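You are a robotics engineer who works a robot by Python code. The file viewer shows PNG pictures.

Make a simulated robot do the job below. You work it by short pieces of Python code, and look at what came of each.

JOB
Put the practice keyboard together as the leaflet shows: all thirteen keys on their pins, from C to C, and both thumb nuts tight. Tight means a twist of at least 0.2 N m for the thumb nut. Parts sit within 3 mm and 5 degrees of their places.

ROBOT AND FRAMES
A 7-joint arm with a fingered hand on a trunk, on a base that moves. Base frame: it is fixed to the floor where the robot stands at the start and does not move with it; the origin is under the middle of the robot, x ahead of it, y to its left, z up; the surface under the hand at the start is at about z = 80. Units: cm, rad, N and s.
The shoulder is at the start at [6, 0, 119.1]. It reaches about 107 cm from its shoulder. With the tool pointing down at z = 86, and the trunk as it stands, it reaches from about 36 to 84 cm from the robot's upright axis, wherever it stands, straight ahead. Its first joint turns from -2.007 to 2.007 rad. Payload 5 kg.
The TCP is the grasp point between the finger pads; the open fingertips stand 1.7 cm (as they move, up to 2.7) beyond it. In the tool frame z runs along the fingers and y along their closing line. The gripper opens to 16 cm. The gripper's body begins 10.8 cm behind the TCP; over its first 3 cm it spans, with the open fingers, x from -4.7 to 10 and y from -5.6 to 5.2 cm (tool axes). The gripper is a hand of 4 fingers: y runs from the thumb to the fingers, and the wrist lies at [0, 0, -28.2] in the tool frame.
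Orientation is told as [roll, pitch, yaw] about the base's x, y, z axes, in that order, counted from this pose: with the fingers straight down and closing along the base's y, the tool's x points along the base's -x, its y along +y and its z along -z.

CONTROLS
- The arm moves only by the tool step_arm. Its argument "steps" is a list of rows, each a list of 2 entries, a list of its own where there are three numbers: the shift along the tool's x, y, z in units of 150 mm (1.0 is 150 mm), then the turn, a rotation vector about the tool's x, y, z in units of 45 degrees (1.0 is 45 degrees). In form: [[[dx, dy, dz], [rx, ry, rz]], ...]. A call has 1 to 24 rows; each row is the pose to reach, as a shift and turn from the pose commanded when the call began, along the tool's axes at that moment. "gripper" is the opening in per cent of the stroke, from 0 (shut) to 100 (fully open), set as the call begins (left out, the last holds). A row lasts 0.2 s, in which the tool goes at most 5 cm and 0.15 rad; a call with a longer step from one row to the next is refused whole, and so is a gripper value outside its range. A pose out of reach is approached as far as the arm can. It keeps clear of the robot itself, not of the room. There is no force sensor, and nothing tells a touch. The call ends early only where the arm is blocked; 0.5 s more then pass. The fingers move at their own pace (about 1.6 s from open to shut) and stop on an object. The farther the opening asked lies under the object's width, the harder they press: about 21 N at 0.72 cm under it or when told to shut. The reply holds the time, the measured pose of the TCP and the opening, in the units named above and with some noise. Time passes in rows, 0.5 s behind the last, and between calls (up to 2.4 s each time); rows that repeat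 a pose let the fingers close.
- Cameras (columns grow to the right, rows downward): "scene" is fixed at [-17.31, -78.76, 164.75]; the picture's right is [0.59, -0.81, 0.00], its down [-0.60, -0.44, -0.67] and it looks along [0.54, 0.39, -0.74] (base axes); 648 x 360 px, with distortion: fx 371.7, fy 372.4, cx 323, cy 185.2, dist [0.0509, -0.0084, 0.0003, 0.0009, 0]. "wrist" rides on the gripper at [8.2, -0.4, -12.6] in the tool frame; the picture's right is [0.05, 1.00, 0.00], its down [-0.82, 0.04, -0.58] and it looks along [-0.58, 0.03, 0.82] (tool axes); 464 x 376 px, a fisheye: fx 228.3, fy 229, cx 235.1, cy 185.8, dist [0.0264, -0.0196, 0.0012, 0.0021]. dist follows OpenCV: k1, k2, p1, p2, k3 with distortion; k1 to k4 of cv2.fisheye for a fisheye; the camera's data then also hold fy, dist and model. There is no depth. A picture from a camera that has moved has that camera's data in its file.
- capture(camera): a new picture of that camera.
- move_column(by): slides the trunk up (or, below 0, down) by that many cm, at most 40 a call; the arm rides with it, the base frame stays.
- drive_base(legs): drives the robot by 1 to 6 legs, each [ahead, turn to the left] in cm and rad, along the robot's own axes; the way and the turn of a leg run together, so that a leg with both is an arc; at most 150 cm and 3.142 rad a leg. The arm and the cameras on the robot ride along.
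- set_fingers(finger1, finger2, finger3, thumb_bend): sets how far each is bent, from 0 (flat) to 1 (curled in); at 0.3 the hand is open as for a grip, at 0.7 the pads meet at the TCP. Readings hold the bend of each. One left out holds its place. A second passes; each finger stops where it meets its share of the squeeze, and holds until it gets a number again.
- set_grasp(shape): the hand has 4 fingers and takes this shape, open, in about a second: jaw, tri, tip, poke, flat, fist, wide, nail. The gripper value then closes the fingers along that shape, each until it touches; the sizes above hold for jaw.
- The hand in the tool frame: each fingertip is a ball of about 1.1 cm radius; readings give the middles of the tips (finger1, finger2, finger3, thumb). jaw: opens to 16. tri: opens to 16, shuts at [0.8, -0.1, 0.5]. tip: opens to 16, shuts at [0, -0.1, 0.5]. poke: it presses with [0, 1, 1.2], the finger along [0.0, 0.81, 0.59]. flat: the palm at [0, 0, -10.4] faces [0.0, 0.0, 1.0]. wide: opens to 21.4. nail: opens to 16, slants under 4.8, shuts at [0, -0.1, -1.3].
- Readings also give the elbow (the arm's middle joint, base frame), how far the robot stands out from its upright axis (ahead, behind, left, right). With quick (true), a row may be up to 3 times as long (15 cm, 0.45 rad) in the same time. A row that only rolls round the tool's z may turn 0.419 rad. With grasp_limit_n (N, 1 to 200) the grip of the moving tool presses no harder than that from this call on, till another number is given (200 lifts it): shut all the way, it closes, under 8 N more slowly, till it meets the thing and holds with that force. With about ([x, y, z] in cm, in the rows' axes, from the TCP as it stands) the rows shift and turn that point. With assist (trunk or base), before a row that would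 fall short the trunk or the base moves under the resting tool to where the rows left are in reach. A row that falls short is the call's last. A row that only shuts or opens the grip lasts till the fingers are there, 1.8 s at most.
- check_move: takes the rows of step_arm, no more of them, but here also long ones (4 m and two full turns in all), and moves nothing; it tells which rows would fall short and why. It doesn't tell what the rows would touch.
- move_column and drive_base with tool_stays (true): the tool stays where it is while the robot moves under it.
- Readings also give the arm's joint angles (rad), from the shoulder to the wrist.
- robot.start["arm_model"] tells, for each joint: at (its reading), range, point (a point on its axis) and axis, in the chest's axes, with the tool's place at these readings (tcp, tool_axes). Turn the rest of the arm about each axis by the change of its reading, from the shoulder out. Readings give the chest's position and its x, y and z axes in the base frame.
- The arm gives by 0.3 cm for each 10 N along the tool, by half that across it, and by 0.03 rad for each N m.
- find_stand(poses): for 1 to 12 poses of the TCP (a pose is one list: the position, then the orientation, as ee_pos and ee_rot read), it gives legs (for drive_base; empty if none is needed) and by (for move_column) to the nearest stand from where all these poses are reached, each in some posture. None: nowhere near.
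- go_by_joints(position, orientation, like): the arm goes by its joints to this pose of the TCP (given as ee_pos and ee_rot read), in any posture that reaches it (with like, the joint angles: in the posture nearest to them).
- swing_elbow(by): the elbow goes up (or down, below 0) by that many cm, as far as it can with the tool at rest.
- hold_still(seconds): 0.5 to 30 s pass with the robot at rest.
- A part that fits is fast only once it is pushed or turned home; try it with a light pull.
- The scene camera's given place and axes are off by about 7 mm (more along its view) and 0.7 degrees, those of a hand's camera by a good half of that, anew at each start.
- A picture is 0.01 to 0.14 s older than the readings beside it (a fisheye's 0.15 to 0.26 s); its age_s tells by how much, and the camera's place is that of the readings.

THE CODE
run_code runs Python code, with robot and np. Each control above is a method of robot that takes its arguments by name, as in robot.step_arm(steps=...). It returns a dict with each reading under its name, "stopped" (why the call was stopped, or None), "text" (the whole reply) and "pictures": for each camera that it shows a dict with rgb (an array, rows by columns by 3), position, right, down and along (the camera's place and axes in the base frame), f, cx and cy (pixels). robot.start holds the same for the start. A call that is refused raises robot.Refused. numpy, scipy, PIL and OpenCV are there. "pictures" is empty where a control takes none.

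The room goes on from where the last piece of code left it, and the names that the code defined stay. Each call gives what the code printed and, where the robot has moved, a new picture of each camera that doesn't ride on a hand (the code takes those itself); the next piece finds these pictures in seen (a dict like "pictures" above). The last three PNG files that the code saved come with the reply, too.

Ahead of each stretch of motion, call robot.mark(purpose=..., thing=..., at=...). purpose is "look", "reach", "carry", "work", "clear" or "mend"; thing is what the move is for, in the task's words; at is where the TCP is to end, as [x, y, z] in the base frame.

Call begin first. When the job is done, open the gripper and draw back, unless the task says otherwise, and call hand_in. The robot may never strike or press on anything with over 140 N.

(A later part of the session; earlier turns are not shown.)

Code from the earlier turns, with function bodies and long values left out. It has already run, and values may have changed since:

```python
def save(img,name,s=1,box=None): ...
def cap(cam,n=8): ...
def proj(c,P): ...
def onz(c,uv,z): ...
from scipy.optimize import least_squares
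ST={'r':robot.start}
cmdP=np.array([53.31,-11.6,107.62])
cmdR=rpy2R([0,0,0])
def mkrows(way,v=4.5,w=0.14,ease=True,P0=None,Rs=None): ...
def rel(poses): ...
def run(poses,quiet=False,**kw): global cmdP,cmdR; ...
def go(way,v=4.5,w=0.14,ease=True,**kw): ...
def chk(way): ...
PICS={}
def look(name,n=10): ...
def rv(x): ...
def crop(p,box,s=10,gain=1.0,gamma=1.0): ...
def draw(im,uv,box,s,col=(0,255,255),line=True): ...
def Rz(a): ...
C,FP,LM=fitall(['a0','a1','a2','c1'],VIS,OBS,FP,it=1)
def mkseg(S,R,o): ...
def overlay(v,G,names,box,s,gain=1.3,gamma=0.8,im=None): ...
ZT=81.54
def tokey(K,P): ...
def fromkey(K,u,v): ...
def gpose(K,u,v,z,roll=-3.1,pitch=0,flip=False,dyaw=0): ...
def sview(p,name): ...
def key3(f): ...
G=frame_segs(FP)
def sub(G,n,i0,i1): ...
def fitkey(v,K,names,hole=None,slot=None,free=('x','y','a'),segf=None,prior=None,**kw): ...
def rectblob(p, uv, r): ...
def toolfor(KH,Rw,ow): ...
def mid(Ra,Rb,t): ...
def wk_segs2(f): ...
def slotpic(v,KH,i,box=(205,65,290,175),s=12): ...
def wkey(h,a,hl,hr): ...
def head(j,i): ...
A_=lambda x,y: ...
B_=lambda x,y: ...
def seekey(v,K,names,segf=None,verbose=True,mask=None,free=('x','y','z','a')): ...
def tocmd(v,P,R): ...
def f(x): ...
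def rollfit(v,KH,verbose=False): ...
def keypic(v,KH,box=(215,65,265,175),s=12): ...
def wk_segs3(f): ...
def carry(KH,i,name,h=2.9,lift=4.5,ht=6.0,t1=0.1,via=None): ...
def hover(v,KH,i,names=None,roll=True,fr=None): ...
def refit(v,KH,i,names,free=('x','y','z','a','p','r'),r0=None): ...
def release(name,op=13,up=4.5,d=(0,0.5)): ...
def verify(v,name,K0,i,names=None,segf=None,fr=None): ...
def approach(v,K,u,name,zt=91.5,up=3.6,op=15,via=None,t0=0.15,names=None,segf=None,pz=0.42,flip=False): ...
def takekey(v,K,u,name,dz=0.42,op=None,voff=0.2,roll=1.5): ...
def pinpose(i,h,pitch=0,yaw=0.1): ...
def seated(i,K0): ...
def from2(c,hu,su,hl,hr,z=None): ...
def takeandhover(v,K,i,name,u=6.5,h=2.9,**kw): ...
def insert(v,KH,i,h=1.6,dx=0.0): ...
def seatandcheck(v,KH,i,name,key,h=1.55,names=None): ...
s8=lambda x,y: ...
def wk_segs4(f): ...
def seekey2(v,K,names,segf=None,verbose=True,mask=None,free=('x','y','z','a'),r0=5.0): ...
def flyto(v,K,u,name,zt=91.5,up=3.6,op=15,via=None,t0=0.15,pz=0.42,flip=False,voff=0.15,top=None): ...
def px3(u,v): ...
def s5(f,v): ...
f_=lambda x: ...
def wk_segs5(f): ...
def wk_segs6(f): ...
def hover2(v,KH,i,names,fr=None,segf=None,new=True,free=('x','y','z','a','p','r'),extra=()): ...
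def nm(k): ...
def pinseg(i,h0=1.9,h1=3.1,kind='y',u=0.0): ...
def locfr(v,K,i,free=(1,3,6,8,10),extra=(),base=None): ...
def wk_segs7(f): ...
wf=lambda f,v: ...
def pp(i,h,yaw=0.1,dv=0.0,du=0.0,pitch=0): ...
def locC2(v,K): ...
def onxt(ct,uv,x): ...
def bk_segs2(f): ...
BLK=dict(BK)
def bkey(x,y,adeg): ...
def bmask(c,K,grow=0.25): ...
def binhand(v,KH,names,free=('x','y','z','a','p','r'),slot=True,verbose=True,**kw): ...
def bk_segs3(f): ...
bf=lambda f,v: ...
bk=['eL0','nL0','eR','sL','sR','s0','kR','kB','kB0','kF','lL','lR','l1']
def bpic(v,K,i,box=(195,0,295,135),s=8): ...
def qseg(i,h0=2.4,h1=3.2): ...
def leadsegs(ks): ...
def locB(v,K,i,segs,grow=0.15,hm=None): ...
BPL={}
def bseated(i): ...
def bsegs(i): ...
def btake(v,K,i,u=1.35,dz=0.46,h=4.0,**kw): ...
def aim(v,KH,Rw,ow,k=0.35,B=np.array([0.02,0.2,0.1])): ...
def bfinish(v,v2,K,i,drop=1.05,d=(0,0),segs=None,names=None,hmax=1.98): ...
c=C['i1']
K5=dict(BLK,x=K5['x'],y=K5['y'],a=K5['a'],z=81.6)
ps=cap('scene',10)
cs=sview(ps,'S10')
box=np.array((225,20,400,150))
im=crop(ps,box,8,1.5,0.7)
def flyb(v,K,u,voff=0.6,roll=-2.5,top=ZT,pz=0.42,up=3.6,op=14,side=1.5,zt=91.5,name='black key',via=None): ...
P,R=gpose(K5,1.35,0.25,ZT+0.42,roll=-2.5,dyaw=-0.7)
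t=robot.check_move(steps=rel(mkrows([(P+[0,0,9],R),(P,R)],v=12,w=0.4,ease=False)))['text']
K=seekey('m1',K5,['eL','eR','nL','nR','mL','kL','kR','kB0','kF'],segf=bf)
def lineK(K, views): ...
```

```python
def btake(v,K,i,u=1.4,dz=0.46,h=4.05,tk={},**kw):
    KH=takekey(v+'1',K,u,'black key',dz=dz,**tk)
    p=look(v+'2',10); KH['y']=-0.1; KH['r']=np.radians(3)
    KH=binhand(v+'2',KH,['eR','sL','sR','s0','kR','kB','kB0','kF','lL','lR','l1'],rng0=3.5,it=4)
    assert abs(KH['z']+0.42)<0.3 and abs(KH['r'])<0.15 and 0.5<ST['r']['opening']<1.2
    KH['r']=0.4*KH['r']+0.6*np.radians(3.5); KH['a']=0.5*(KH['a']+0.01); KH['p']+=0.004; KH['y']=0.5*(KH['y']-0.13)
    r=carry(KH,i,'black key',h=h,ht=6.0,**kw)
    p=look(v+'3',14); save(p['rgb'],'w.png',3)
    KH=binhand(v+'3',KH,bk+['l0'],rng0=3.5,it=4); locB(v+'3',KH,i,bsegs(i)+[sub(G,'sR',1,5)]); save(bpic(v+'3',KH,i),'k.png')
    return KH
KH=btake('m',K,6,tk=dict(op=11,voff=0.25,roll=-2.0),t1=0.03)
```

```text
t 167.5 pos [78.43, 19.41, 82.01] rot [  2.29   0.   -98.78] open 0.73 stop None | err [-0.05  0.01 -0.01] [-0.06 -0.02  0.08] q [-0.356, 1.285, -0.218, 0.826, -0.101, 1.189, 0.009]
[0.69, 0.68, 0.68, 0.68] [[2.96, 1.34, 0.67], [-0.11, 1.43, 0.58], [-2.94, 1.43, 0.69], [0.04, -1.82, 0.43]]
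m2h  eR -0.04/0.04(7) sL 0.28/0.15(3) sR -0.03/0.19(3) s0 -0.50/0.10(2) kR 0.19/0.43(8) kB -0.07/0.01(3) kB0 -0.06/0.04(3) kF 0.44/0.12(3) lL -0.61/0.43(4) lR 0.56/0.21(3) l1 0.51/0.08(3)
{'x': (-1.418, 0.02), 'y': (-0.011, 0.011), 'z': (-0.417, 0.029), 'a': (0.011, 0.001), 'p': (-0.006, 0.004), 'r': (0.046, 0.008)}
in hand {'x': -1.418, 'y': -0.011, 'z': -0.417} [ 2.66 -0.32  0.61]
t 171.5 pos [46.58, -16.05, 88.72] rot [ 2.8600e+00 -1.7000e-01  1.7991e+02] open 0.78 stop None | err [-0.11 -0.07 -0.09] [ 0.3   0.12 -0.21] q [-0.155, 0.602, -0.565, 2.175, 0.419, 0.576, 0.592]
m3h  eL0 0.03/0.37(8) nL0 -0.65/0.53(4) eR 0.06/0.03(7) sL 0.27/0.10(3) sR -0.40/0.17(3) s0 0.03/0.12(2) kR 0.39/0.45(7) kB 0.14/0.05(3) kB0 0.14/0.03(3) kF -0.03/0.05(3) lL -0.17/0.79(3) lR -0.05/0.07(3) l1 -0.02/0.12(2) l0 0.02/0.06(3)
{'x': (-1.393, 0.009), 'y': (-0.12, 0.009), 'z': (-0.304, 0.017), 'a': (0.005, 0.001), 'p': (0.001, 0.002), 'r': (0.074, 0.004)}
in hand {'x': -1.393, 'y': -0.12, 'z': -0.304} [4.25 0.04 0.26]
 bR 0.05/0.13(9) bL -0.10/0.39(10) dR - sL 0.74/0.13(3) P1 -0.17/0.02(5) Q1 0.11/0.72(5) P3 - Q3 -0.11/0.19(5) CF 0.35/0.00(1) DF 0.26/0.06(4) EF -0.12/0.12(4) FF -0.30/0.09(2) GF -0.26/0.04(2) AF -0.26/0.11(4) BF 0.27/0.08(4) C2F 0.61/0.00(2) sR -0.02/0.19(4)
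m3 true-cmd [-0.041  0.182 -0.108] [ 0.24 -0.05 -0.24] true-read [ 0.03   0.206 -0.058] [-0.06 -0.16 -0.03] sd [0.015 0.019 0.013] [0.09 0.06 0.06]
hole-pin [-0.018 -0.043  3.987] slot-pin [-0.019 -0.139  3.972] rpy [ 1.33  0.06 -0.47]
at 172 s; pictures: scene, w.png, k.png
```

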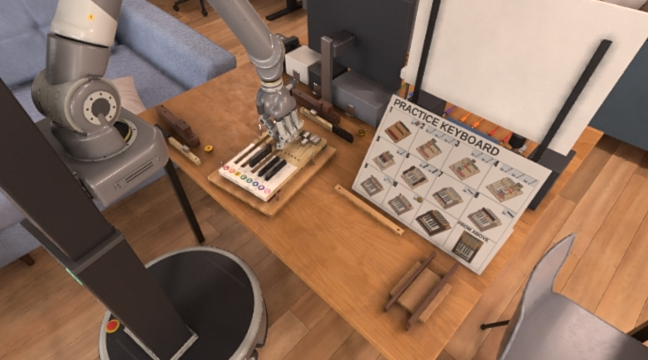

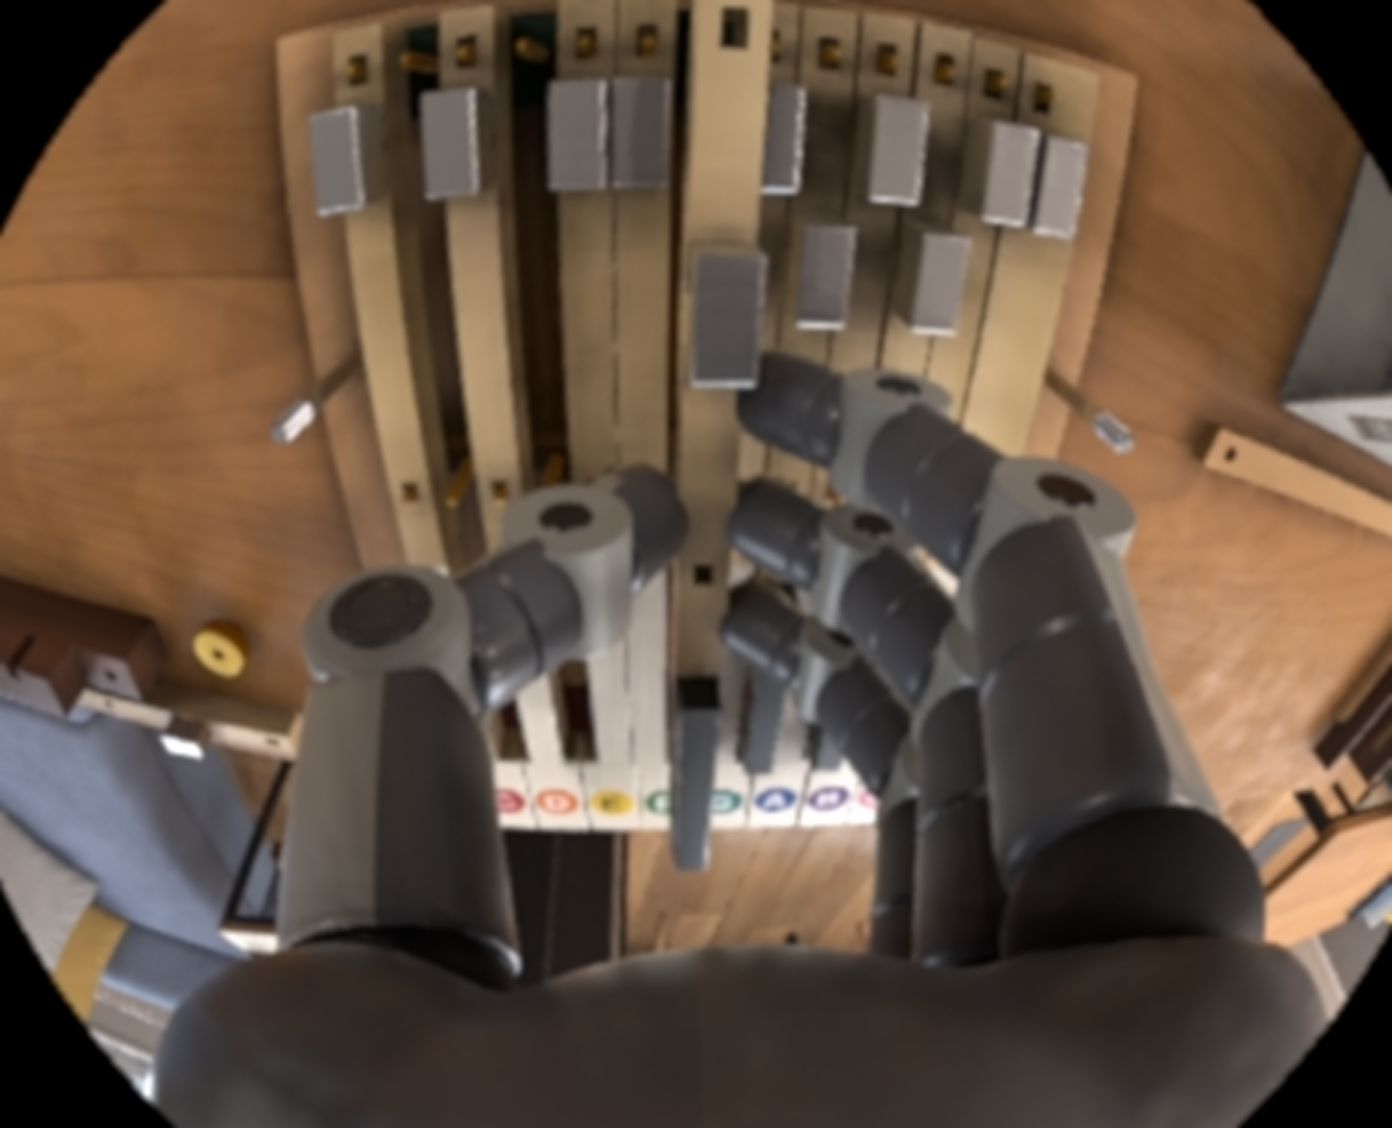

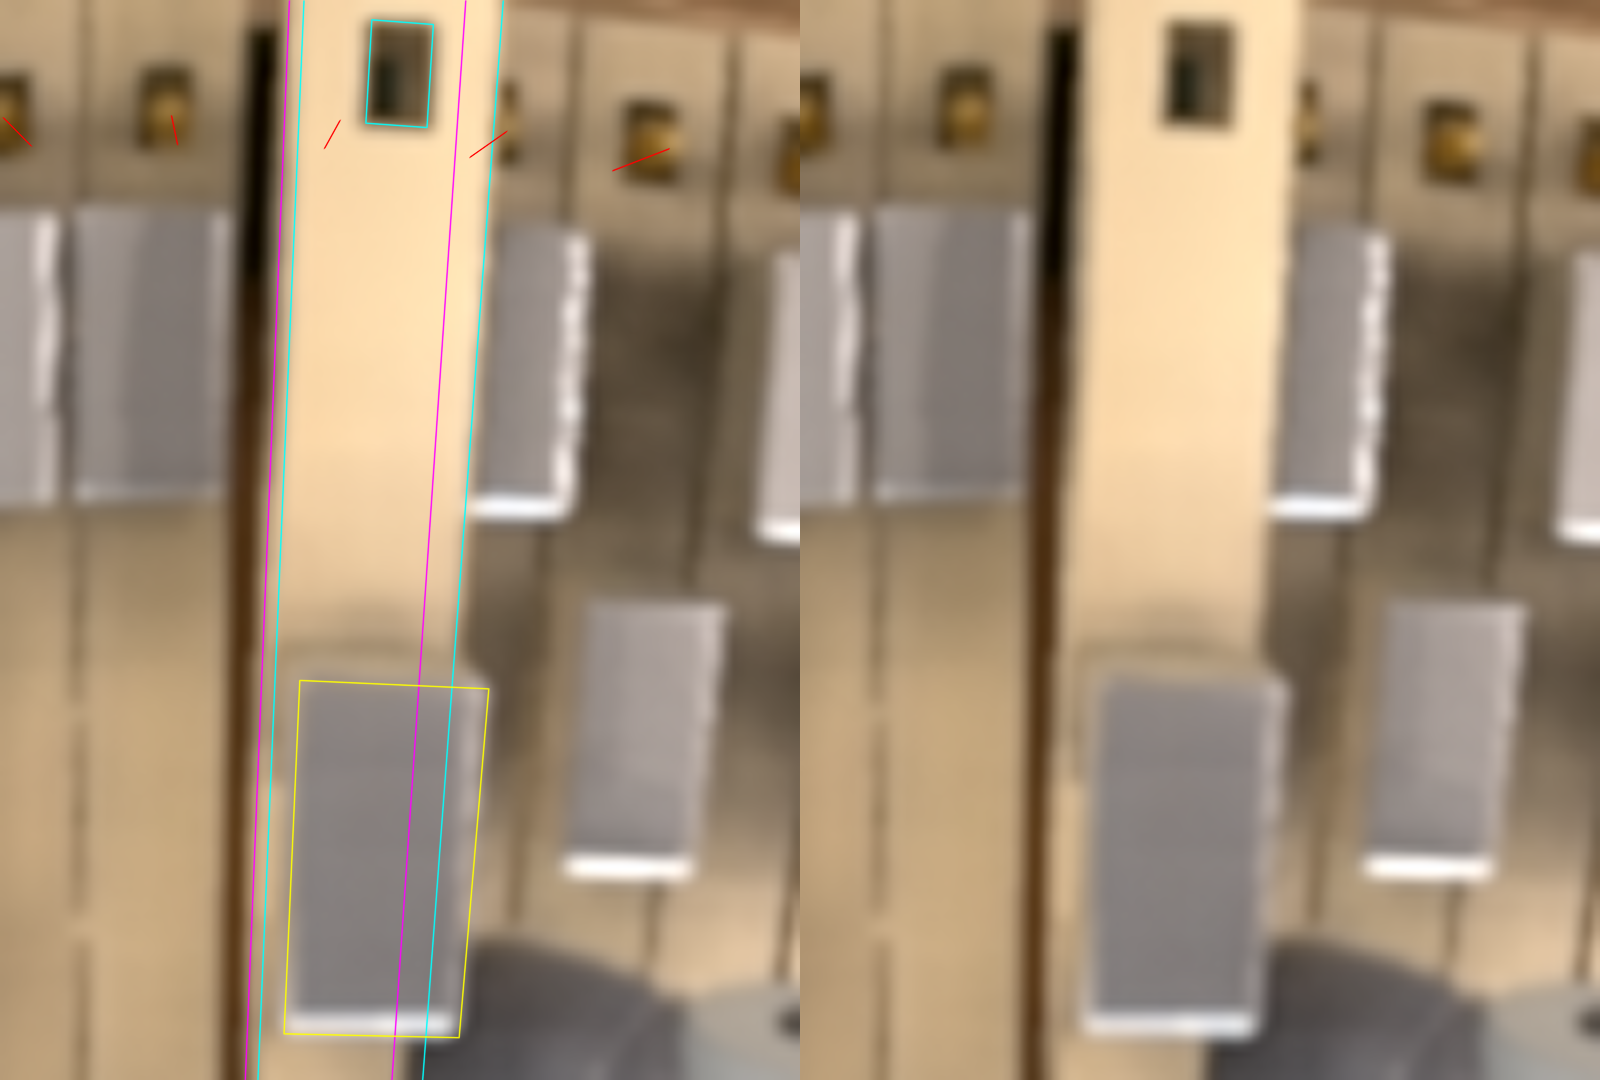

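```python
KH['r']=np.radians(3.9)
run([aim('m3',KH,*pp(6,x,0.15,0.03),k=0.5) for x in (3.85,3.6,3.15)])
p=look('m4',14); K4_=binhand('m4',KH,bk+['l0'],rng0=3,it=4); a,b=locB('m4',K4_,6,bsegs(6)+[sub(G,'sR',1,5)])
save(bpic('m4',K4_,6),'k.png')
```

```text
t 172.5 pos [46.54, -15.9, 87.82] rot [ 4.1300e+00 -1.1000e-01 -1.7956e+02] open 0.78 stop None | err [-0.13 -0.03 -0.05] [-0.03  0.1  -0.24] q [-0.164, 0.62, -0.557, 2.182, 0.436, 0.532, 0.602]
m4h  eL0 0.00/0.38(8) nL0 0.08/0.38(4) eR 0.07/0.15(7) sL 0.35/0.08(3) sR -0.40/0.18(3) s0 0.05/0.00(2) kR 0.13/0.44(8) kB 0.11/0.05(3) kB0 0.14/0.09(3) kF -0.04/0.08(3) lL 0.16/0.25(4) lR -0.64/0.87(4) l1 -0.04/0.39(3) l0 -0.01/0.10(3)
{'x': (-1.398, 0.009), 'y': (-0.121, 0.007), 'z': (-0.311, 0.016), 'a': (0.005, 0.001), 'p': (0.001, 0.002), 'r': (0.038, 0.003)}
in hand {'x': -1.398, 'y': -0.121, 'z': -0.311} [2.2  0.05 0.26]
 bR 0.07/0.12(9) bL 0.02/0.32(9) dR - sL 0.75/0.05(2) P1 -0.00/0.04(5) Q1 -0.13/0.70(5) P3 - Q3 -0.04/0.15(3) CF - DF 0.06/0.03(4) EF -0.08/0.21(4) FF -0.23/0.06(2) GF -0.24/0.06(2) AF -0.05/0.08(4) BF 0.42/0.10(4) C2F 0.51/0.00(1) sR -0.07/0.51(4)
m4 true-cmd [ 0.023  0.292 -0.097] [-0.25 -0.2  -0.08] true-read [ 0.079  0.266 -0.12 ] [-0.22 -0.3   0.16] sd [0.018 0.016 0.014] [0.09 0.06 0.08]
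hole-pin [0.033 0.047 3.049] slot-pin [0.033 0.096 3.072] rpy [-2.14 -0.12  0.24]
at 173 s; pictures: scene, k.png
```

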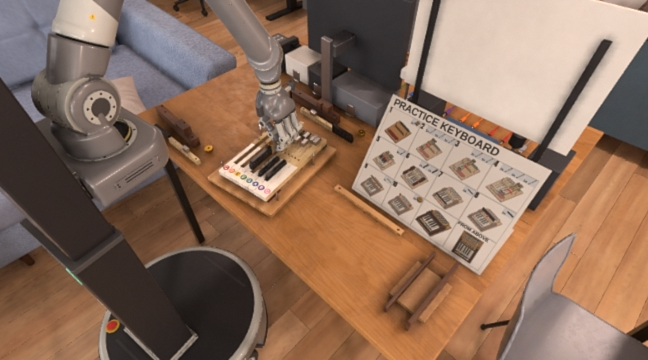

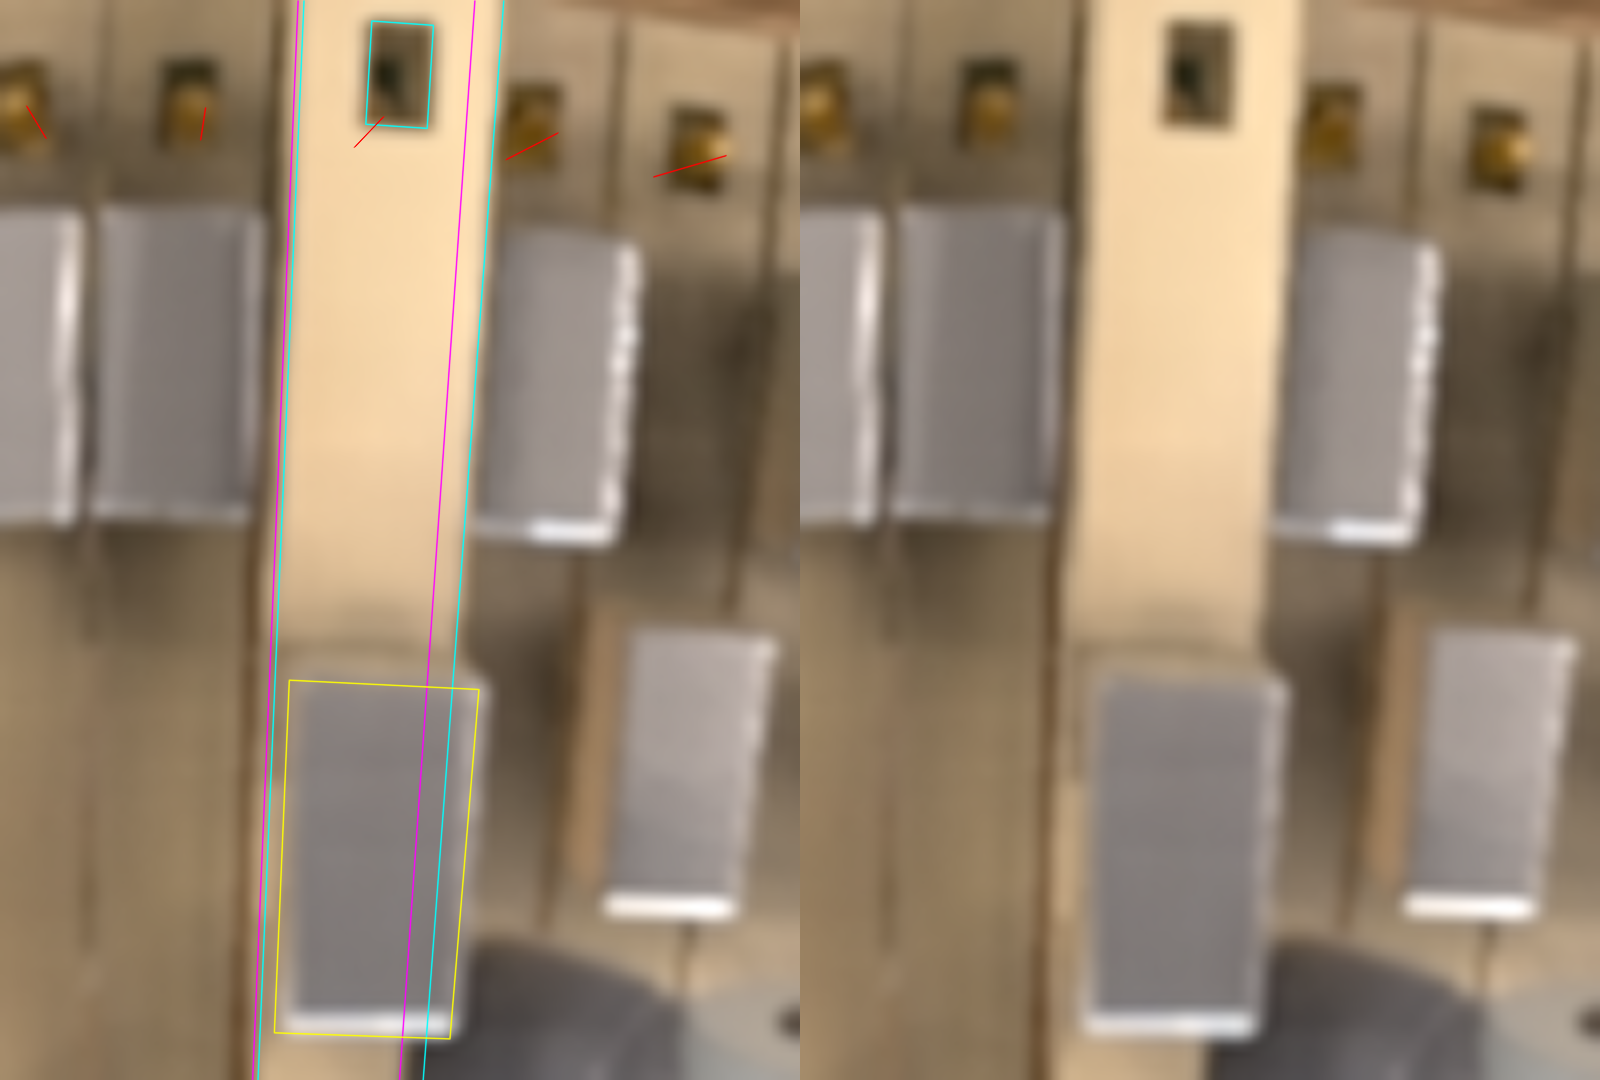

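```python
K4_['r']=np.radians(4.0)
K7_=bfinish('m5','m6',K4_,6,drop=1.3,d=(-0.02,-0.04),hmax=2.02)
```

```text
t 173.4 pos [46.75, -15.88, 86.85] rot [ 4.1300e+00 -1.1000e-01 -1.7956e+02] open 0.78 stop None | err [0.1  0.03 0.28] [-0.03  0.1  -0.24] q [-0.143, 0.642, -0.531, 2.176, 0.464, 0.508, 0.593]
in hand {'x': -1.403, 'y': -0.128, 'z': -0.311} [2.03 0.07 0.24]
 bR 0.06/0.18(9) bL -0.04/0.13(9) dR - sL 0.35/0.20(3) P1 -0.29/0.08(5) Q1 0.36/0.12(5) P3 - Q3 -0.71/0.52(5) CF - DF 0.18/0.12(4) EF -0.03/0.21(4) FF -0.35/0.06(2) GF -0.27/0.02(3) AF -0.04/0.06(4) BF 0.44/0.12(4) C2F 0.45/0.00(1) sR 0.13/0.20(3)
m5 true-cmd [0.166 0.266 0.23 ] [ 0.11 -0.21 -0.41] true-read [ 0.028  0.2   -0.008] [ 0.14 -0.32 -0.17] sd [0.014 0.017 0.012] [0.09 0.05 0.07]
hole-pin [ 0.15  -0.011  2.075] slot-pin [ 0.15  -0.035  2.098] rpy [-1.95 -0.11 -0.12]
ok False
at 173 s; pictures: scene, k.png, w.png
```

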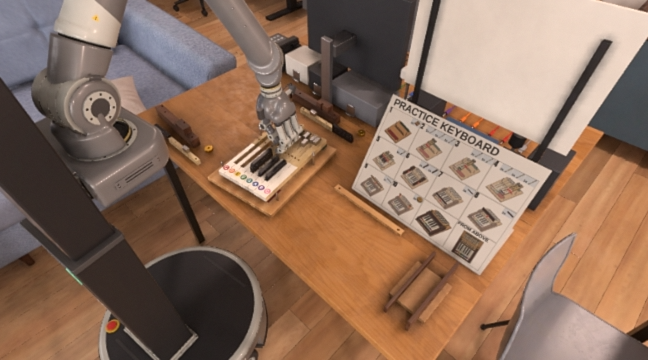

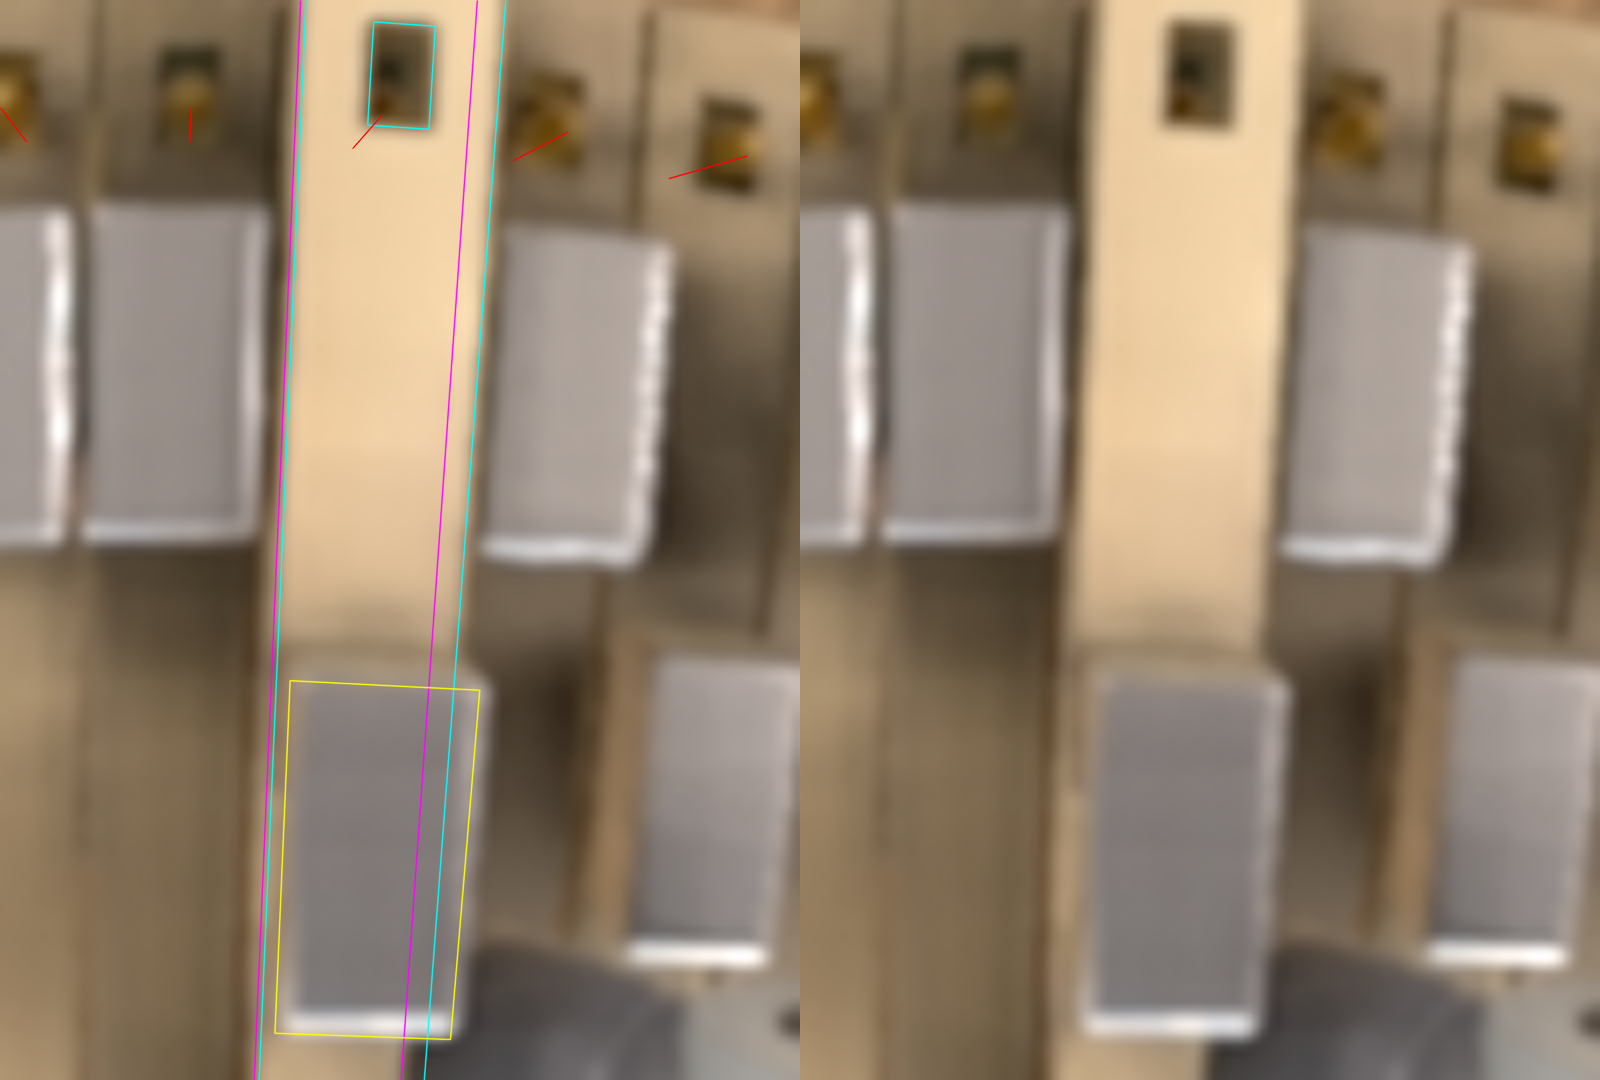

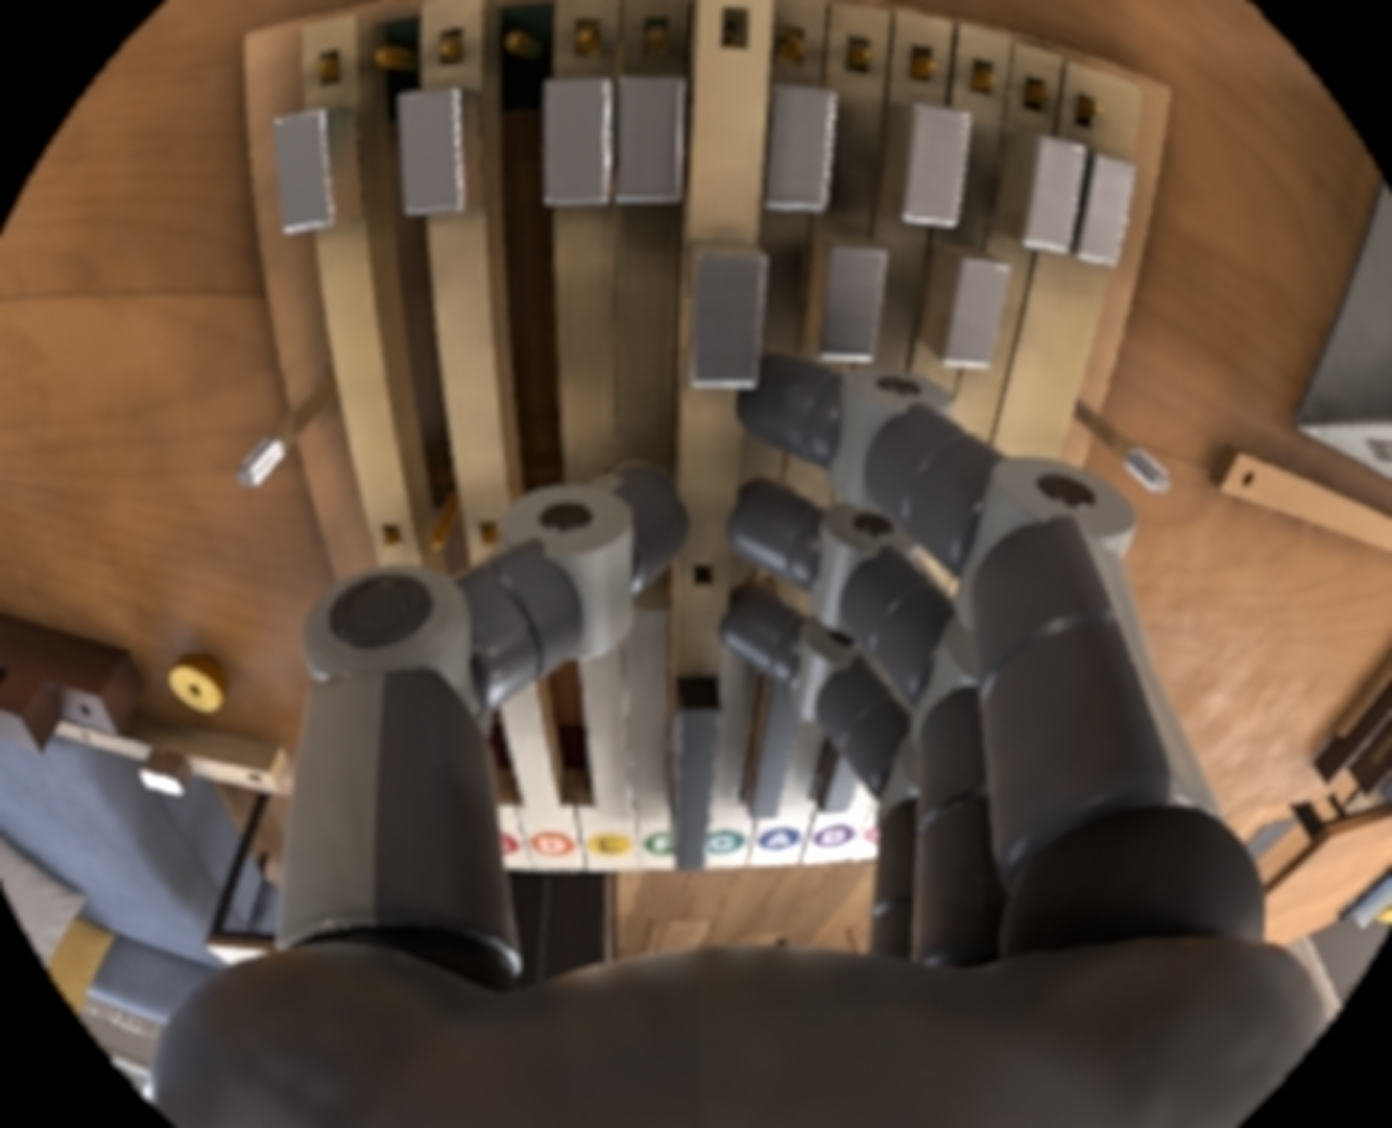

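```python
P0=cmdP.copy(); run([(P0+[0.0,0,-0.3],cmdR)])
p=look('m6',14); K2=binhand('m6',K4_,bk+['l0'],rng0=3,it=4,verbose=False); a,b=locB('m6',K2,6,bsegs(6)+[sub(G,'sR',1,5)])
print(ST['r']['fingertips'],ST['r']['bend'])
```

```text
t 173.8 pos [46.75, -15.88, 86.82] rot [ 4.0100e+00  1.1000e-01 -1.7956e+02] open 0.79 stop None | err [0.1  0.03 0.55] [ 0.09 -0.13 -0.24] q [-0.136, 0.644, -0.525, 2.176, 0.468, 0.506, 0.588]
in hand {'x': -1.405, 'y': -0.135, 'z': -0.321} [3.29 0.16 0.15]
 bR 0.04/0.26(9) bL -0.04/0.05(9) dR - sL 0.33/0.27(3) P1 -0.16/0.10(5) Q1 -0.17/0.46(5) P3 - Q3 0.06/0.16(5) CF - DF 0.23/0.10(4) EF -0.01/0.21(4) FF -0.32/0.07(2) GF -0.25/0.02(3) AF -0.07/0.06(4) BF 0.31/0.14(4) C2F 0.28/0.00(1) sR 0.17/0.37(4)
m6 true-cmd [0.181 0.245 0.392] [ 0.3  -0.25 -0.54] true-read [ 0.043  0.137 -0.084] [ 0.21 -0.13 -0.31] sd [0.014 0.014 0.012] [0.08 0.05 0.07]
hole-pin [0.162 0.01  1.925] slot-pin [ 0.161 -0.06   1.939] rpy [-0.51 -0.07 -0.34]
[[2.96, 1.34, 0.67], [-0.11, 1.43, 0.58], [-2.95, 1.42, 0.53], [0.01, -1.68, 0.38]] [0.69, 0.69, 0.68, 0.68]
at 174 s; pictures: scene
```

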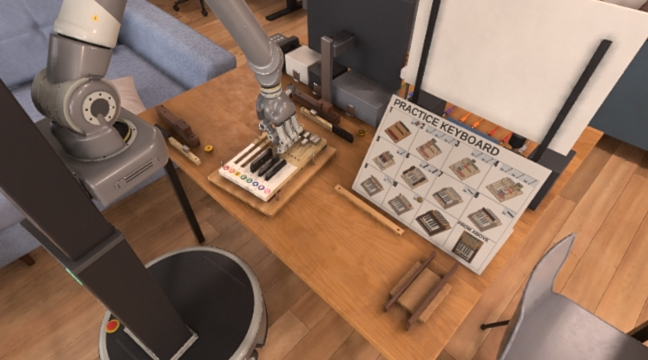

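```python
P0=cmdP.copy(); robot.mark(purpose='clear',thing='black key',at=list(map(float,P0+[0,0,5.0])))
run([(P0+[0,0,0.3],cmdR),(P0+[0,0,0.45],cmdR),(P0+[0,0,1.2],cmdR),(P0+[0,0,3.0],cmdR),(P0+[0,0,5.0],cmdR)],gripper=13)
p=look('m7',12); BPL[6]=bseated(6); save(p['rgb'],'w.png',3)
```

```text
t 175.3 pos [46.68, -15.87, 91.4] rot [   4.13    0.   -179.56] open 2.11 stop None | err [0.03 0.04 0.13] [-0.03 -0.01 -0.24] q [-0.229, 0.55, -0.632, 2.182, 0.346, 0.616, 0.637]
at 175 s; pictures: scene, w.png
```

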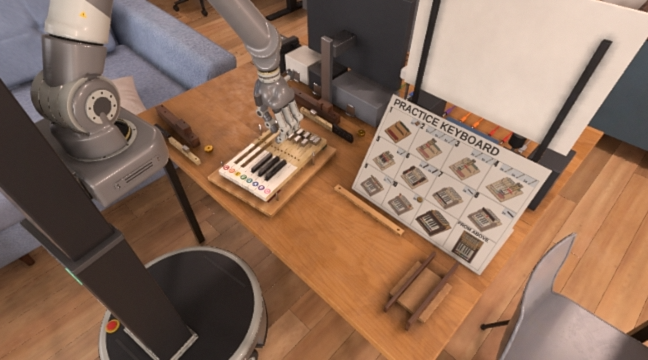

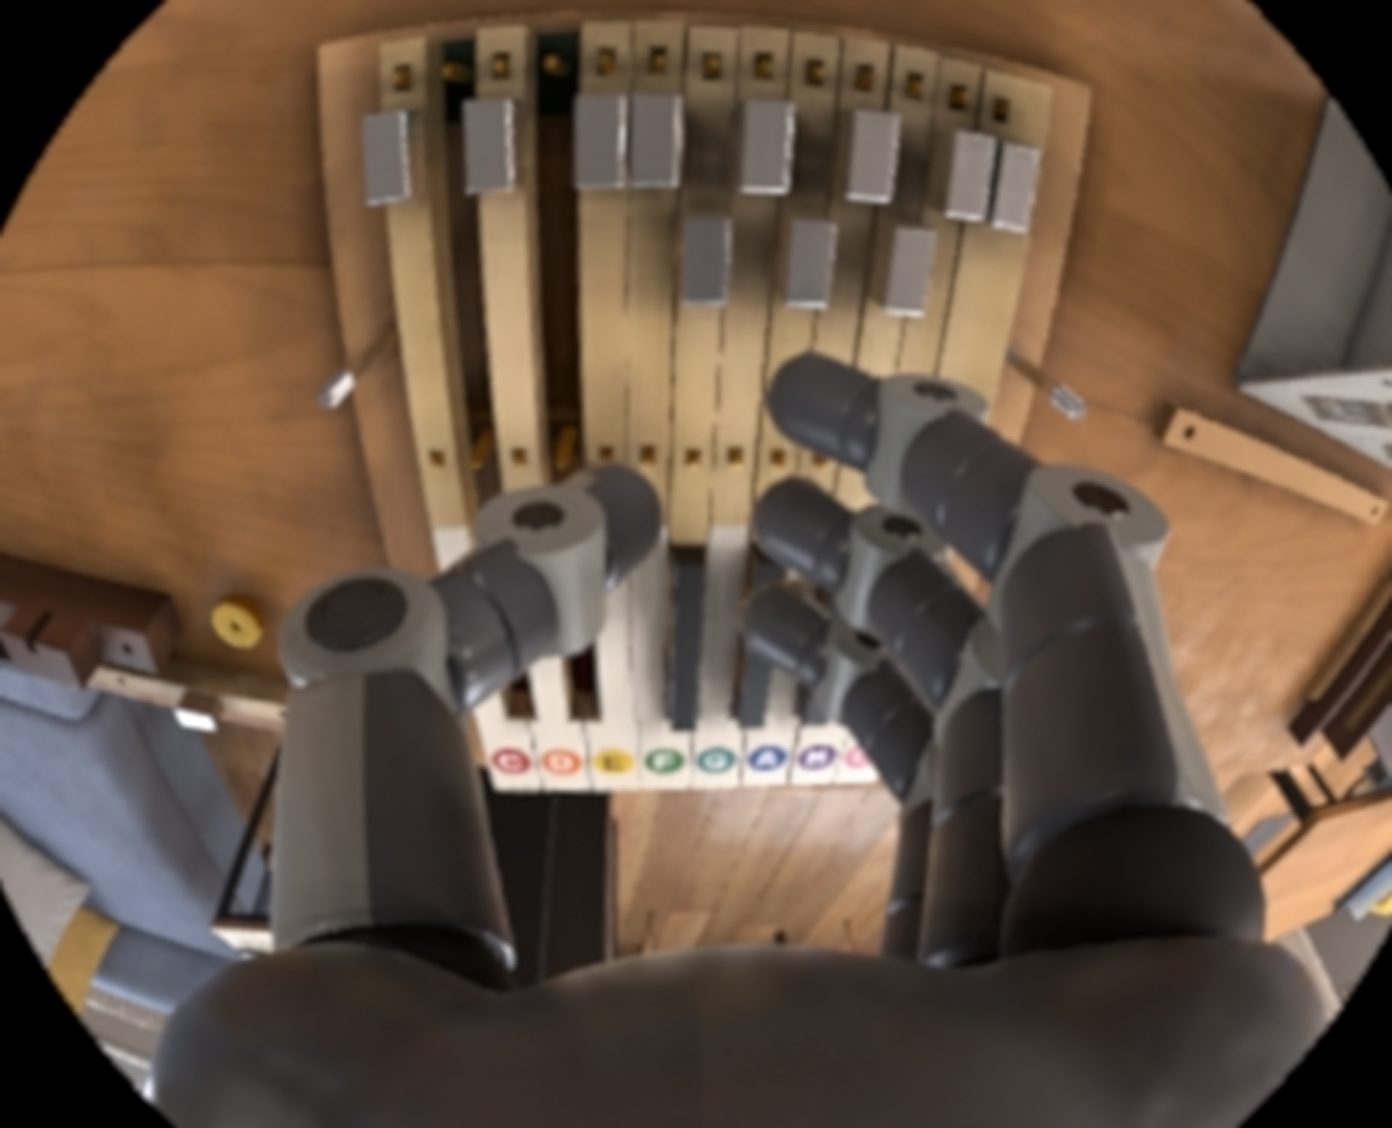

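```python
c=C['k1']; hu=rectblob(PICS['k1'],px3(93,290),(3.5,4))[0]; h=onz(c,hu,81.62); print(h)
KB1=bkey(h[0],h[1],81.7); KB1['z']=81.62
KB1=fitkey('k1',KB1,['kL','kR','kF'],hu,None,free=('x','y','a'),segf=bf)
save(overlay('k1',bf(KB1,0),['kL','kR','kF','kB','mL'],(0,20,170,130),8,1.8,0.7),'k.png')
print('cheek corners',[np.round(tokey(KB1,onz(c,px3(*q),z)),2) for q,z in (((150,188),79.8),((146,104),79.8),((84,205),83.0),((76,112),83.0))])
KB1['z']=ZT
P,R=gpose(KB1,-7.5,0.2,ZT+1.16+0.25,roll=1.5,dyaw=-0.7)
Kh=dict(BLK,x=7.5,y=-0.15,z=-1.41,a=0.01,p=0.04,r=0.06)
P2,R2=toolfor(Kh,*pinpose(3,4.2)); P3,R3=toolfor(Kh,*pinpose(1,0.8)); print(P,P2,P3)
chk([(P+[0,0,7],R),(P,R),(P+[0,0,7],R),(P2+[0,0,2.5],R2),(P3,R3)])
```

```text
[ 68.24062557 -18.45331589  81.62      ]
k1  kL -0.41/0.30(8) kR 0.44/0.62(8) kF -0.18/0.00(1)
{'x': (68.252, 0.016), 'y': (-18.44, 0.021), 'a': (1.426, 0.002)}
cheek corners [array([-1.68, -2.55]), array([-1.88, -5.26]), array([-1.79, -2.64]), array([-1.91, -5.33])]
[ 66.97533341 -25.83276253  82.95      ] [ 37.67552699 -11.53851101  89.70968979] [37.64613806 -8.79066514 86.30968979]
every row is in reach
fingertips at the last pose, as now bent (base frame): [[40.7, -10.9, 86.1], [37.7, -10.9, 85.8], [34.7, -10.8, 85.8], [37.6, -6.5, 85.9]]
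at 175 s; pictures: scene, k.png
```

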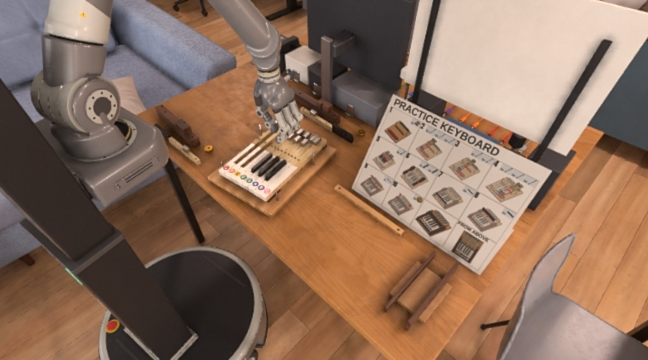

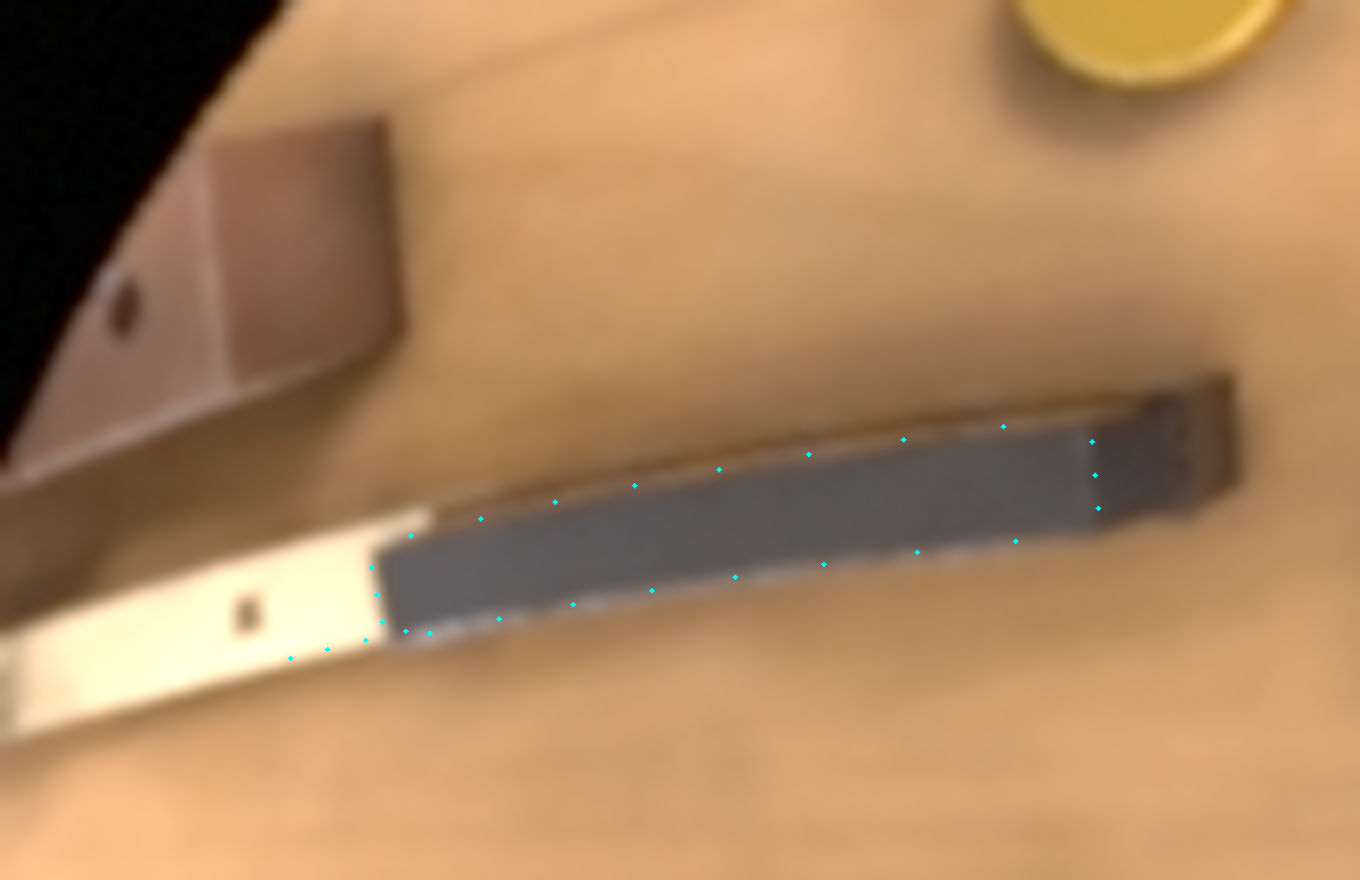

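```python
flyb('n1',KB1,-7.2,voff=0.2,roll=1.0,top=ZT+1.16,pz=0.25,op=13,side=0,up=3.4)
def bk_segs4(f):
    w=f['w']/2; b=f['bw']/2; T=f['T']
    return bk_segs3(f)+[('cL',(-2.8,w,0),(3.0,w,0),'e',10),('cR',(-1.8,-w,0),(3.0,-w,0),'e',9),('cL0',(-2.0,w,-1.8),(3.0,w,-1.8),'e',9),
       ('kL1',(-5.6,b,T),(-3.6,b,T),'e',5),('kL2',(-11.5,b,T),(-9.6,b,T),'e',5),('kR2',(-11.6,-b,T),(-11.3,-b,T),'e',2)]
bf=lambda f,v: mkseg(bk_segs4(f),*key3(f))
cn=['cL','cR','kL','kR','kB','kB0','kF']
K=seekey2('n1',KB1,cn,segf=bf)
save(overlay('n1',bf(K,0),cn,(150,0,400,330),4,1.6,0.7),'k.png')
```

```text
t 178.4 pos [67.04, -25.59, 86.41] rot [-1.200e+00  6.000e-02 -9.895e+01] open 2.11 stop None | err [ 0.02 -0.05  0.06] [0.09 0.19 0.02] q [0.284, 0.991, -0.183, 1.3, -0.086, 1.033, -0.63]
n1  cL 0.31/0.17(10) cR -0.32/0.12(9) kL -0.16/0.29(7) kR 0.05/0.26(7) kB 0.00/0.05(3) kB0 -0.10/0.10(3) kF -0.07/0.07(3)
{'x': (68.396, 0.006), 'y': (-18.152, 0.012), 'z': (81.478, 0.035), 'a': (1.434, 0.001)}
moved by [ 0.14  0.29 -0.06] 0.45
at 178 s; pictures: scene, w.png, k.png
```

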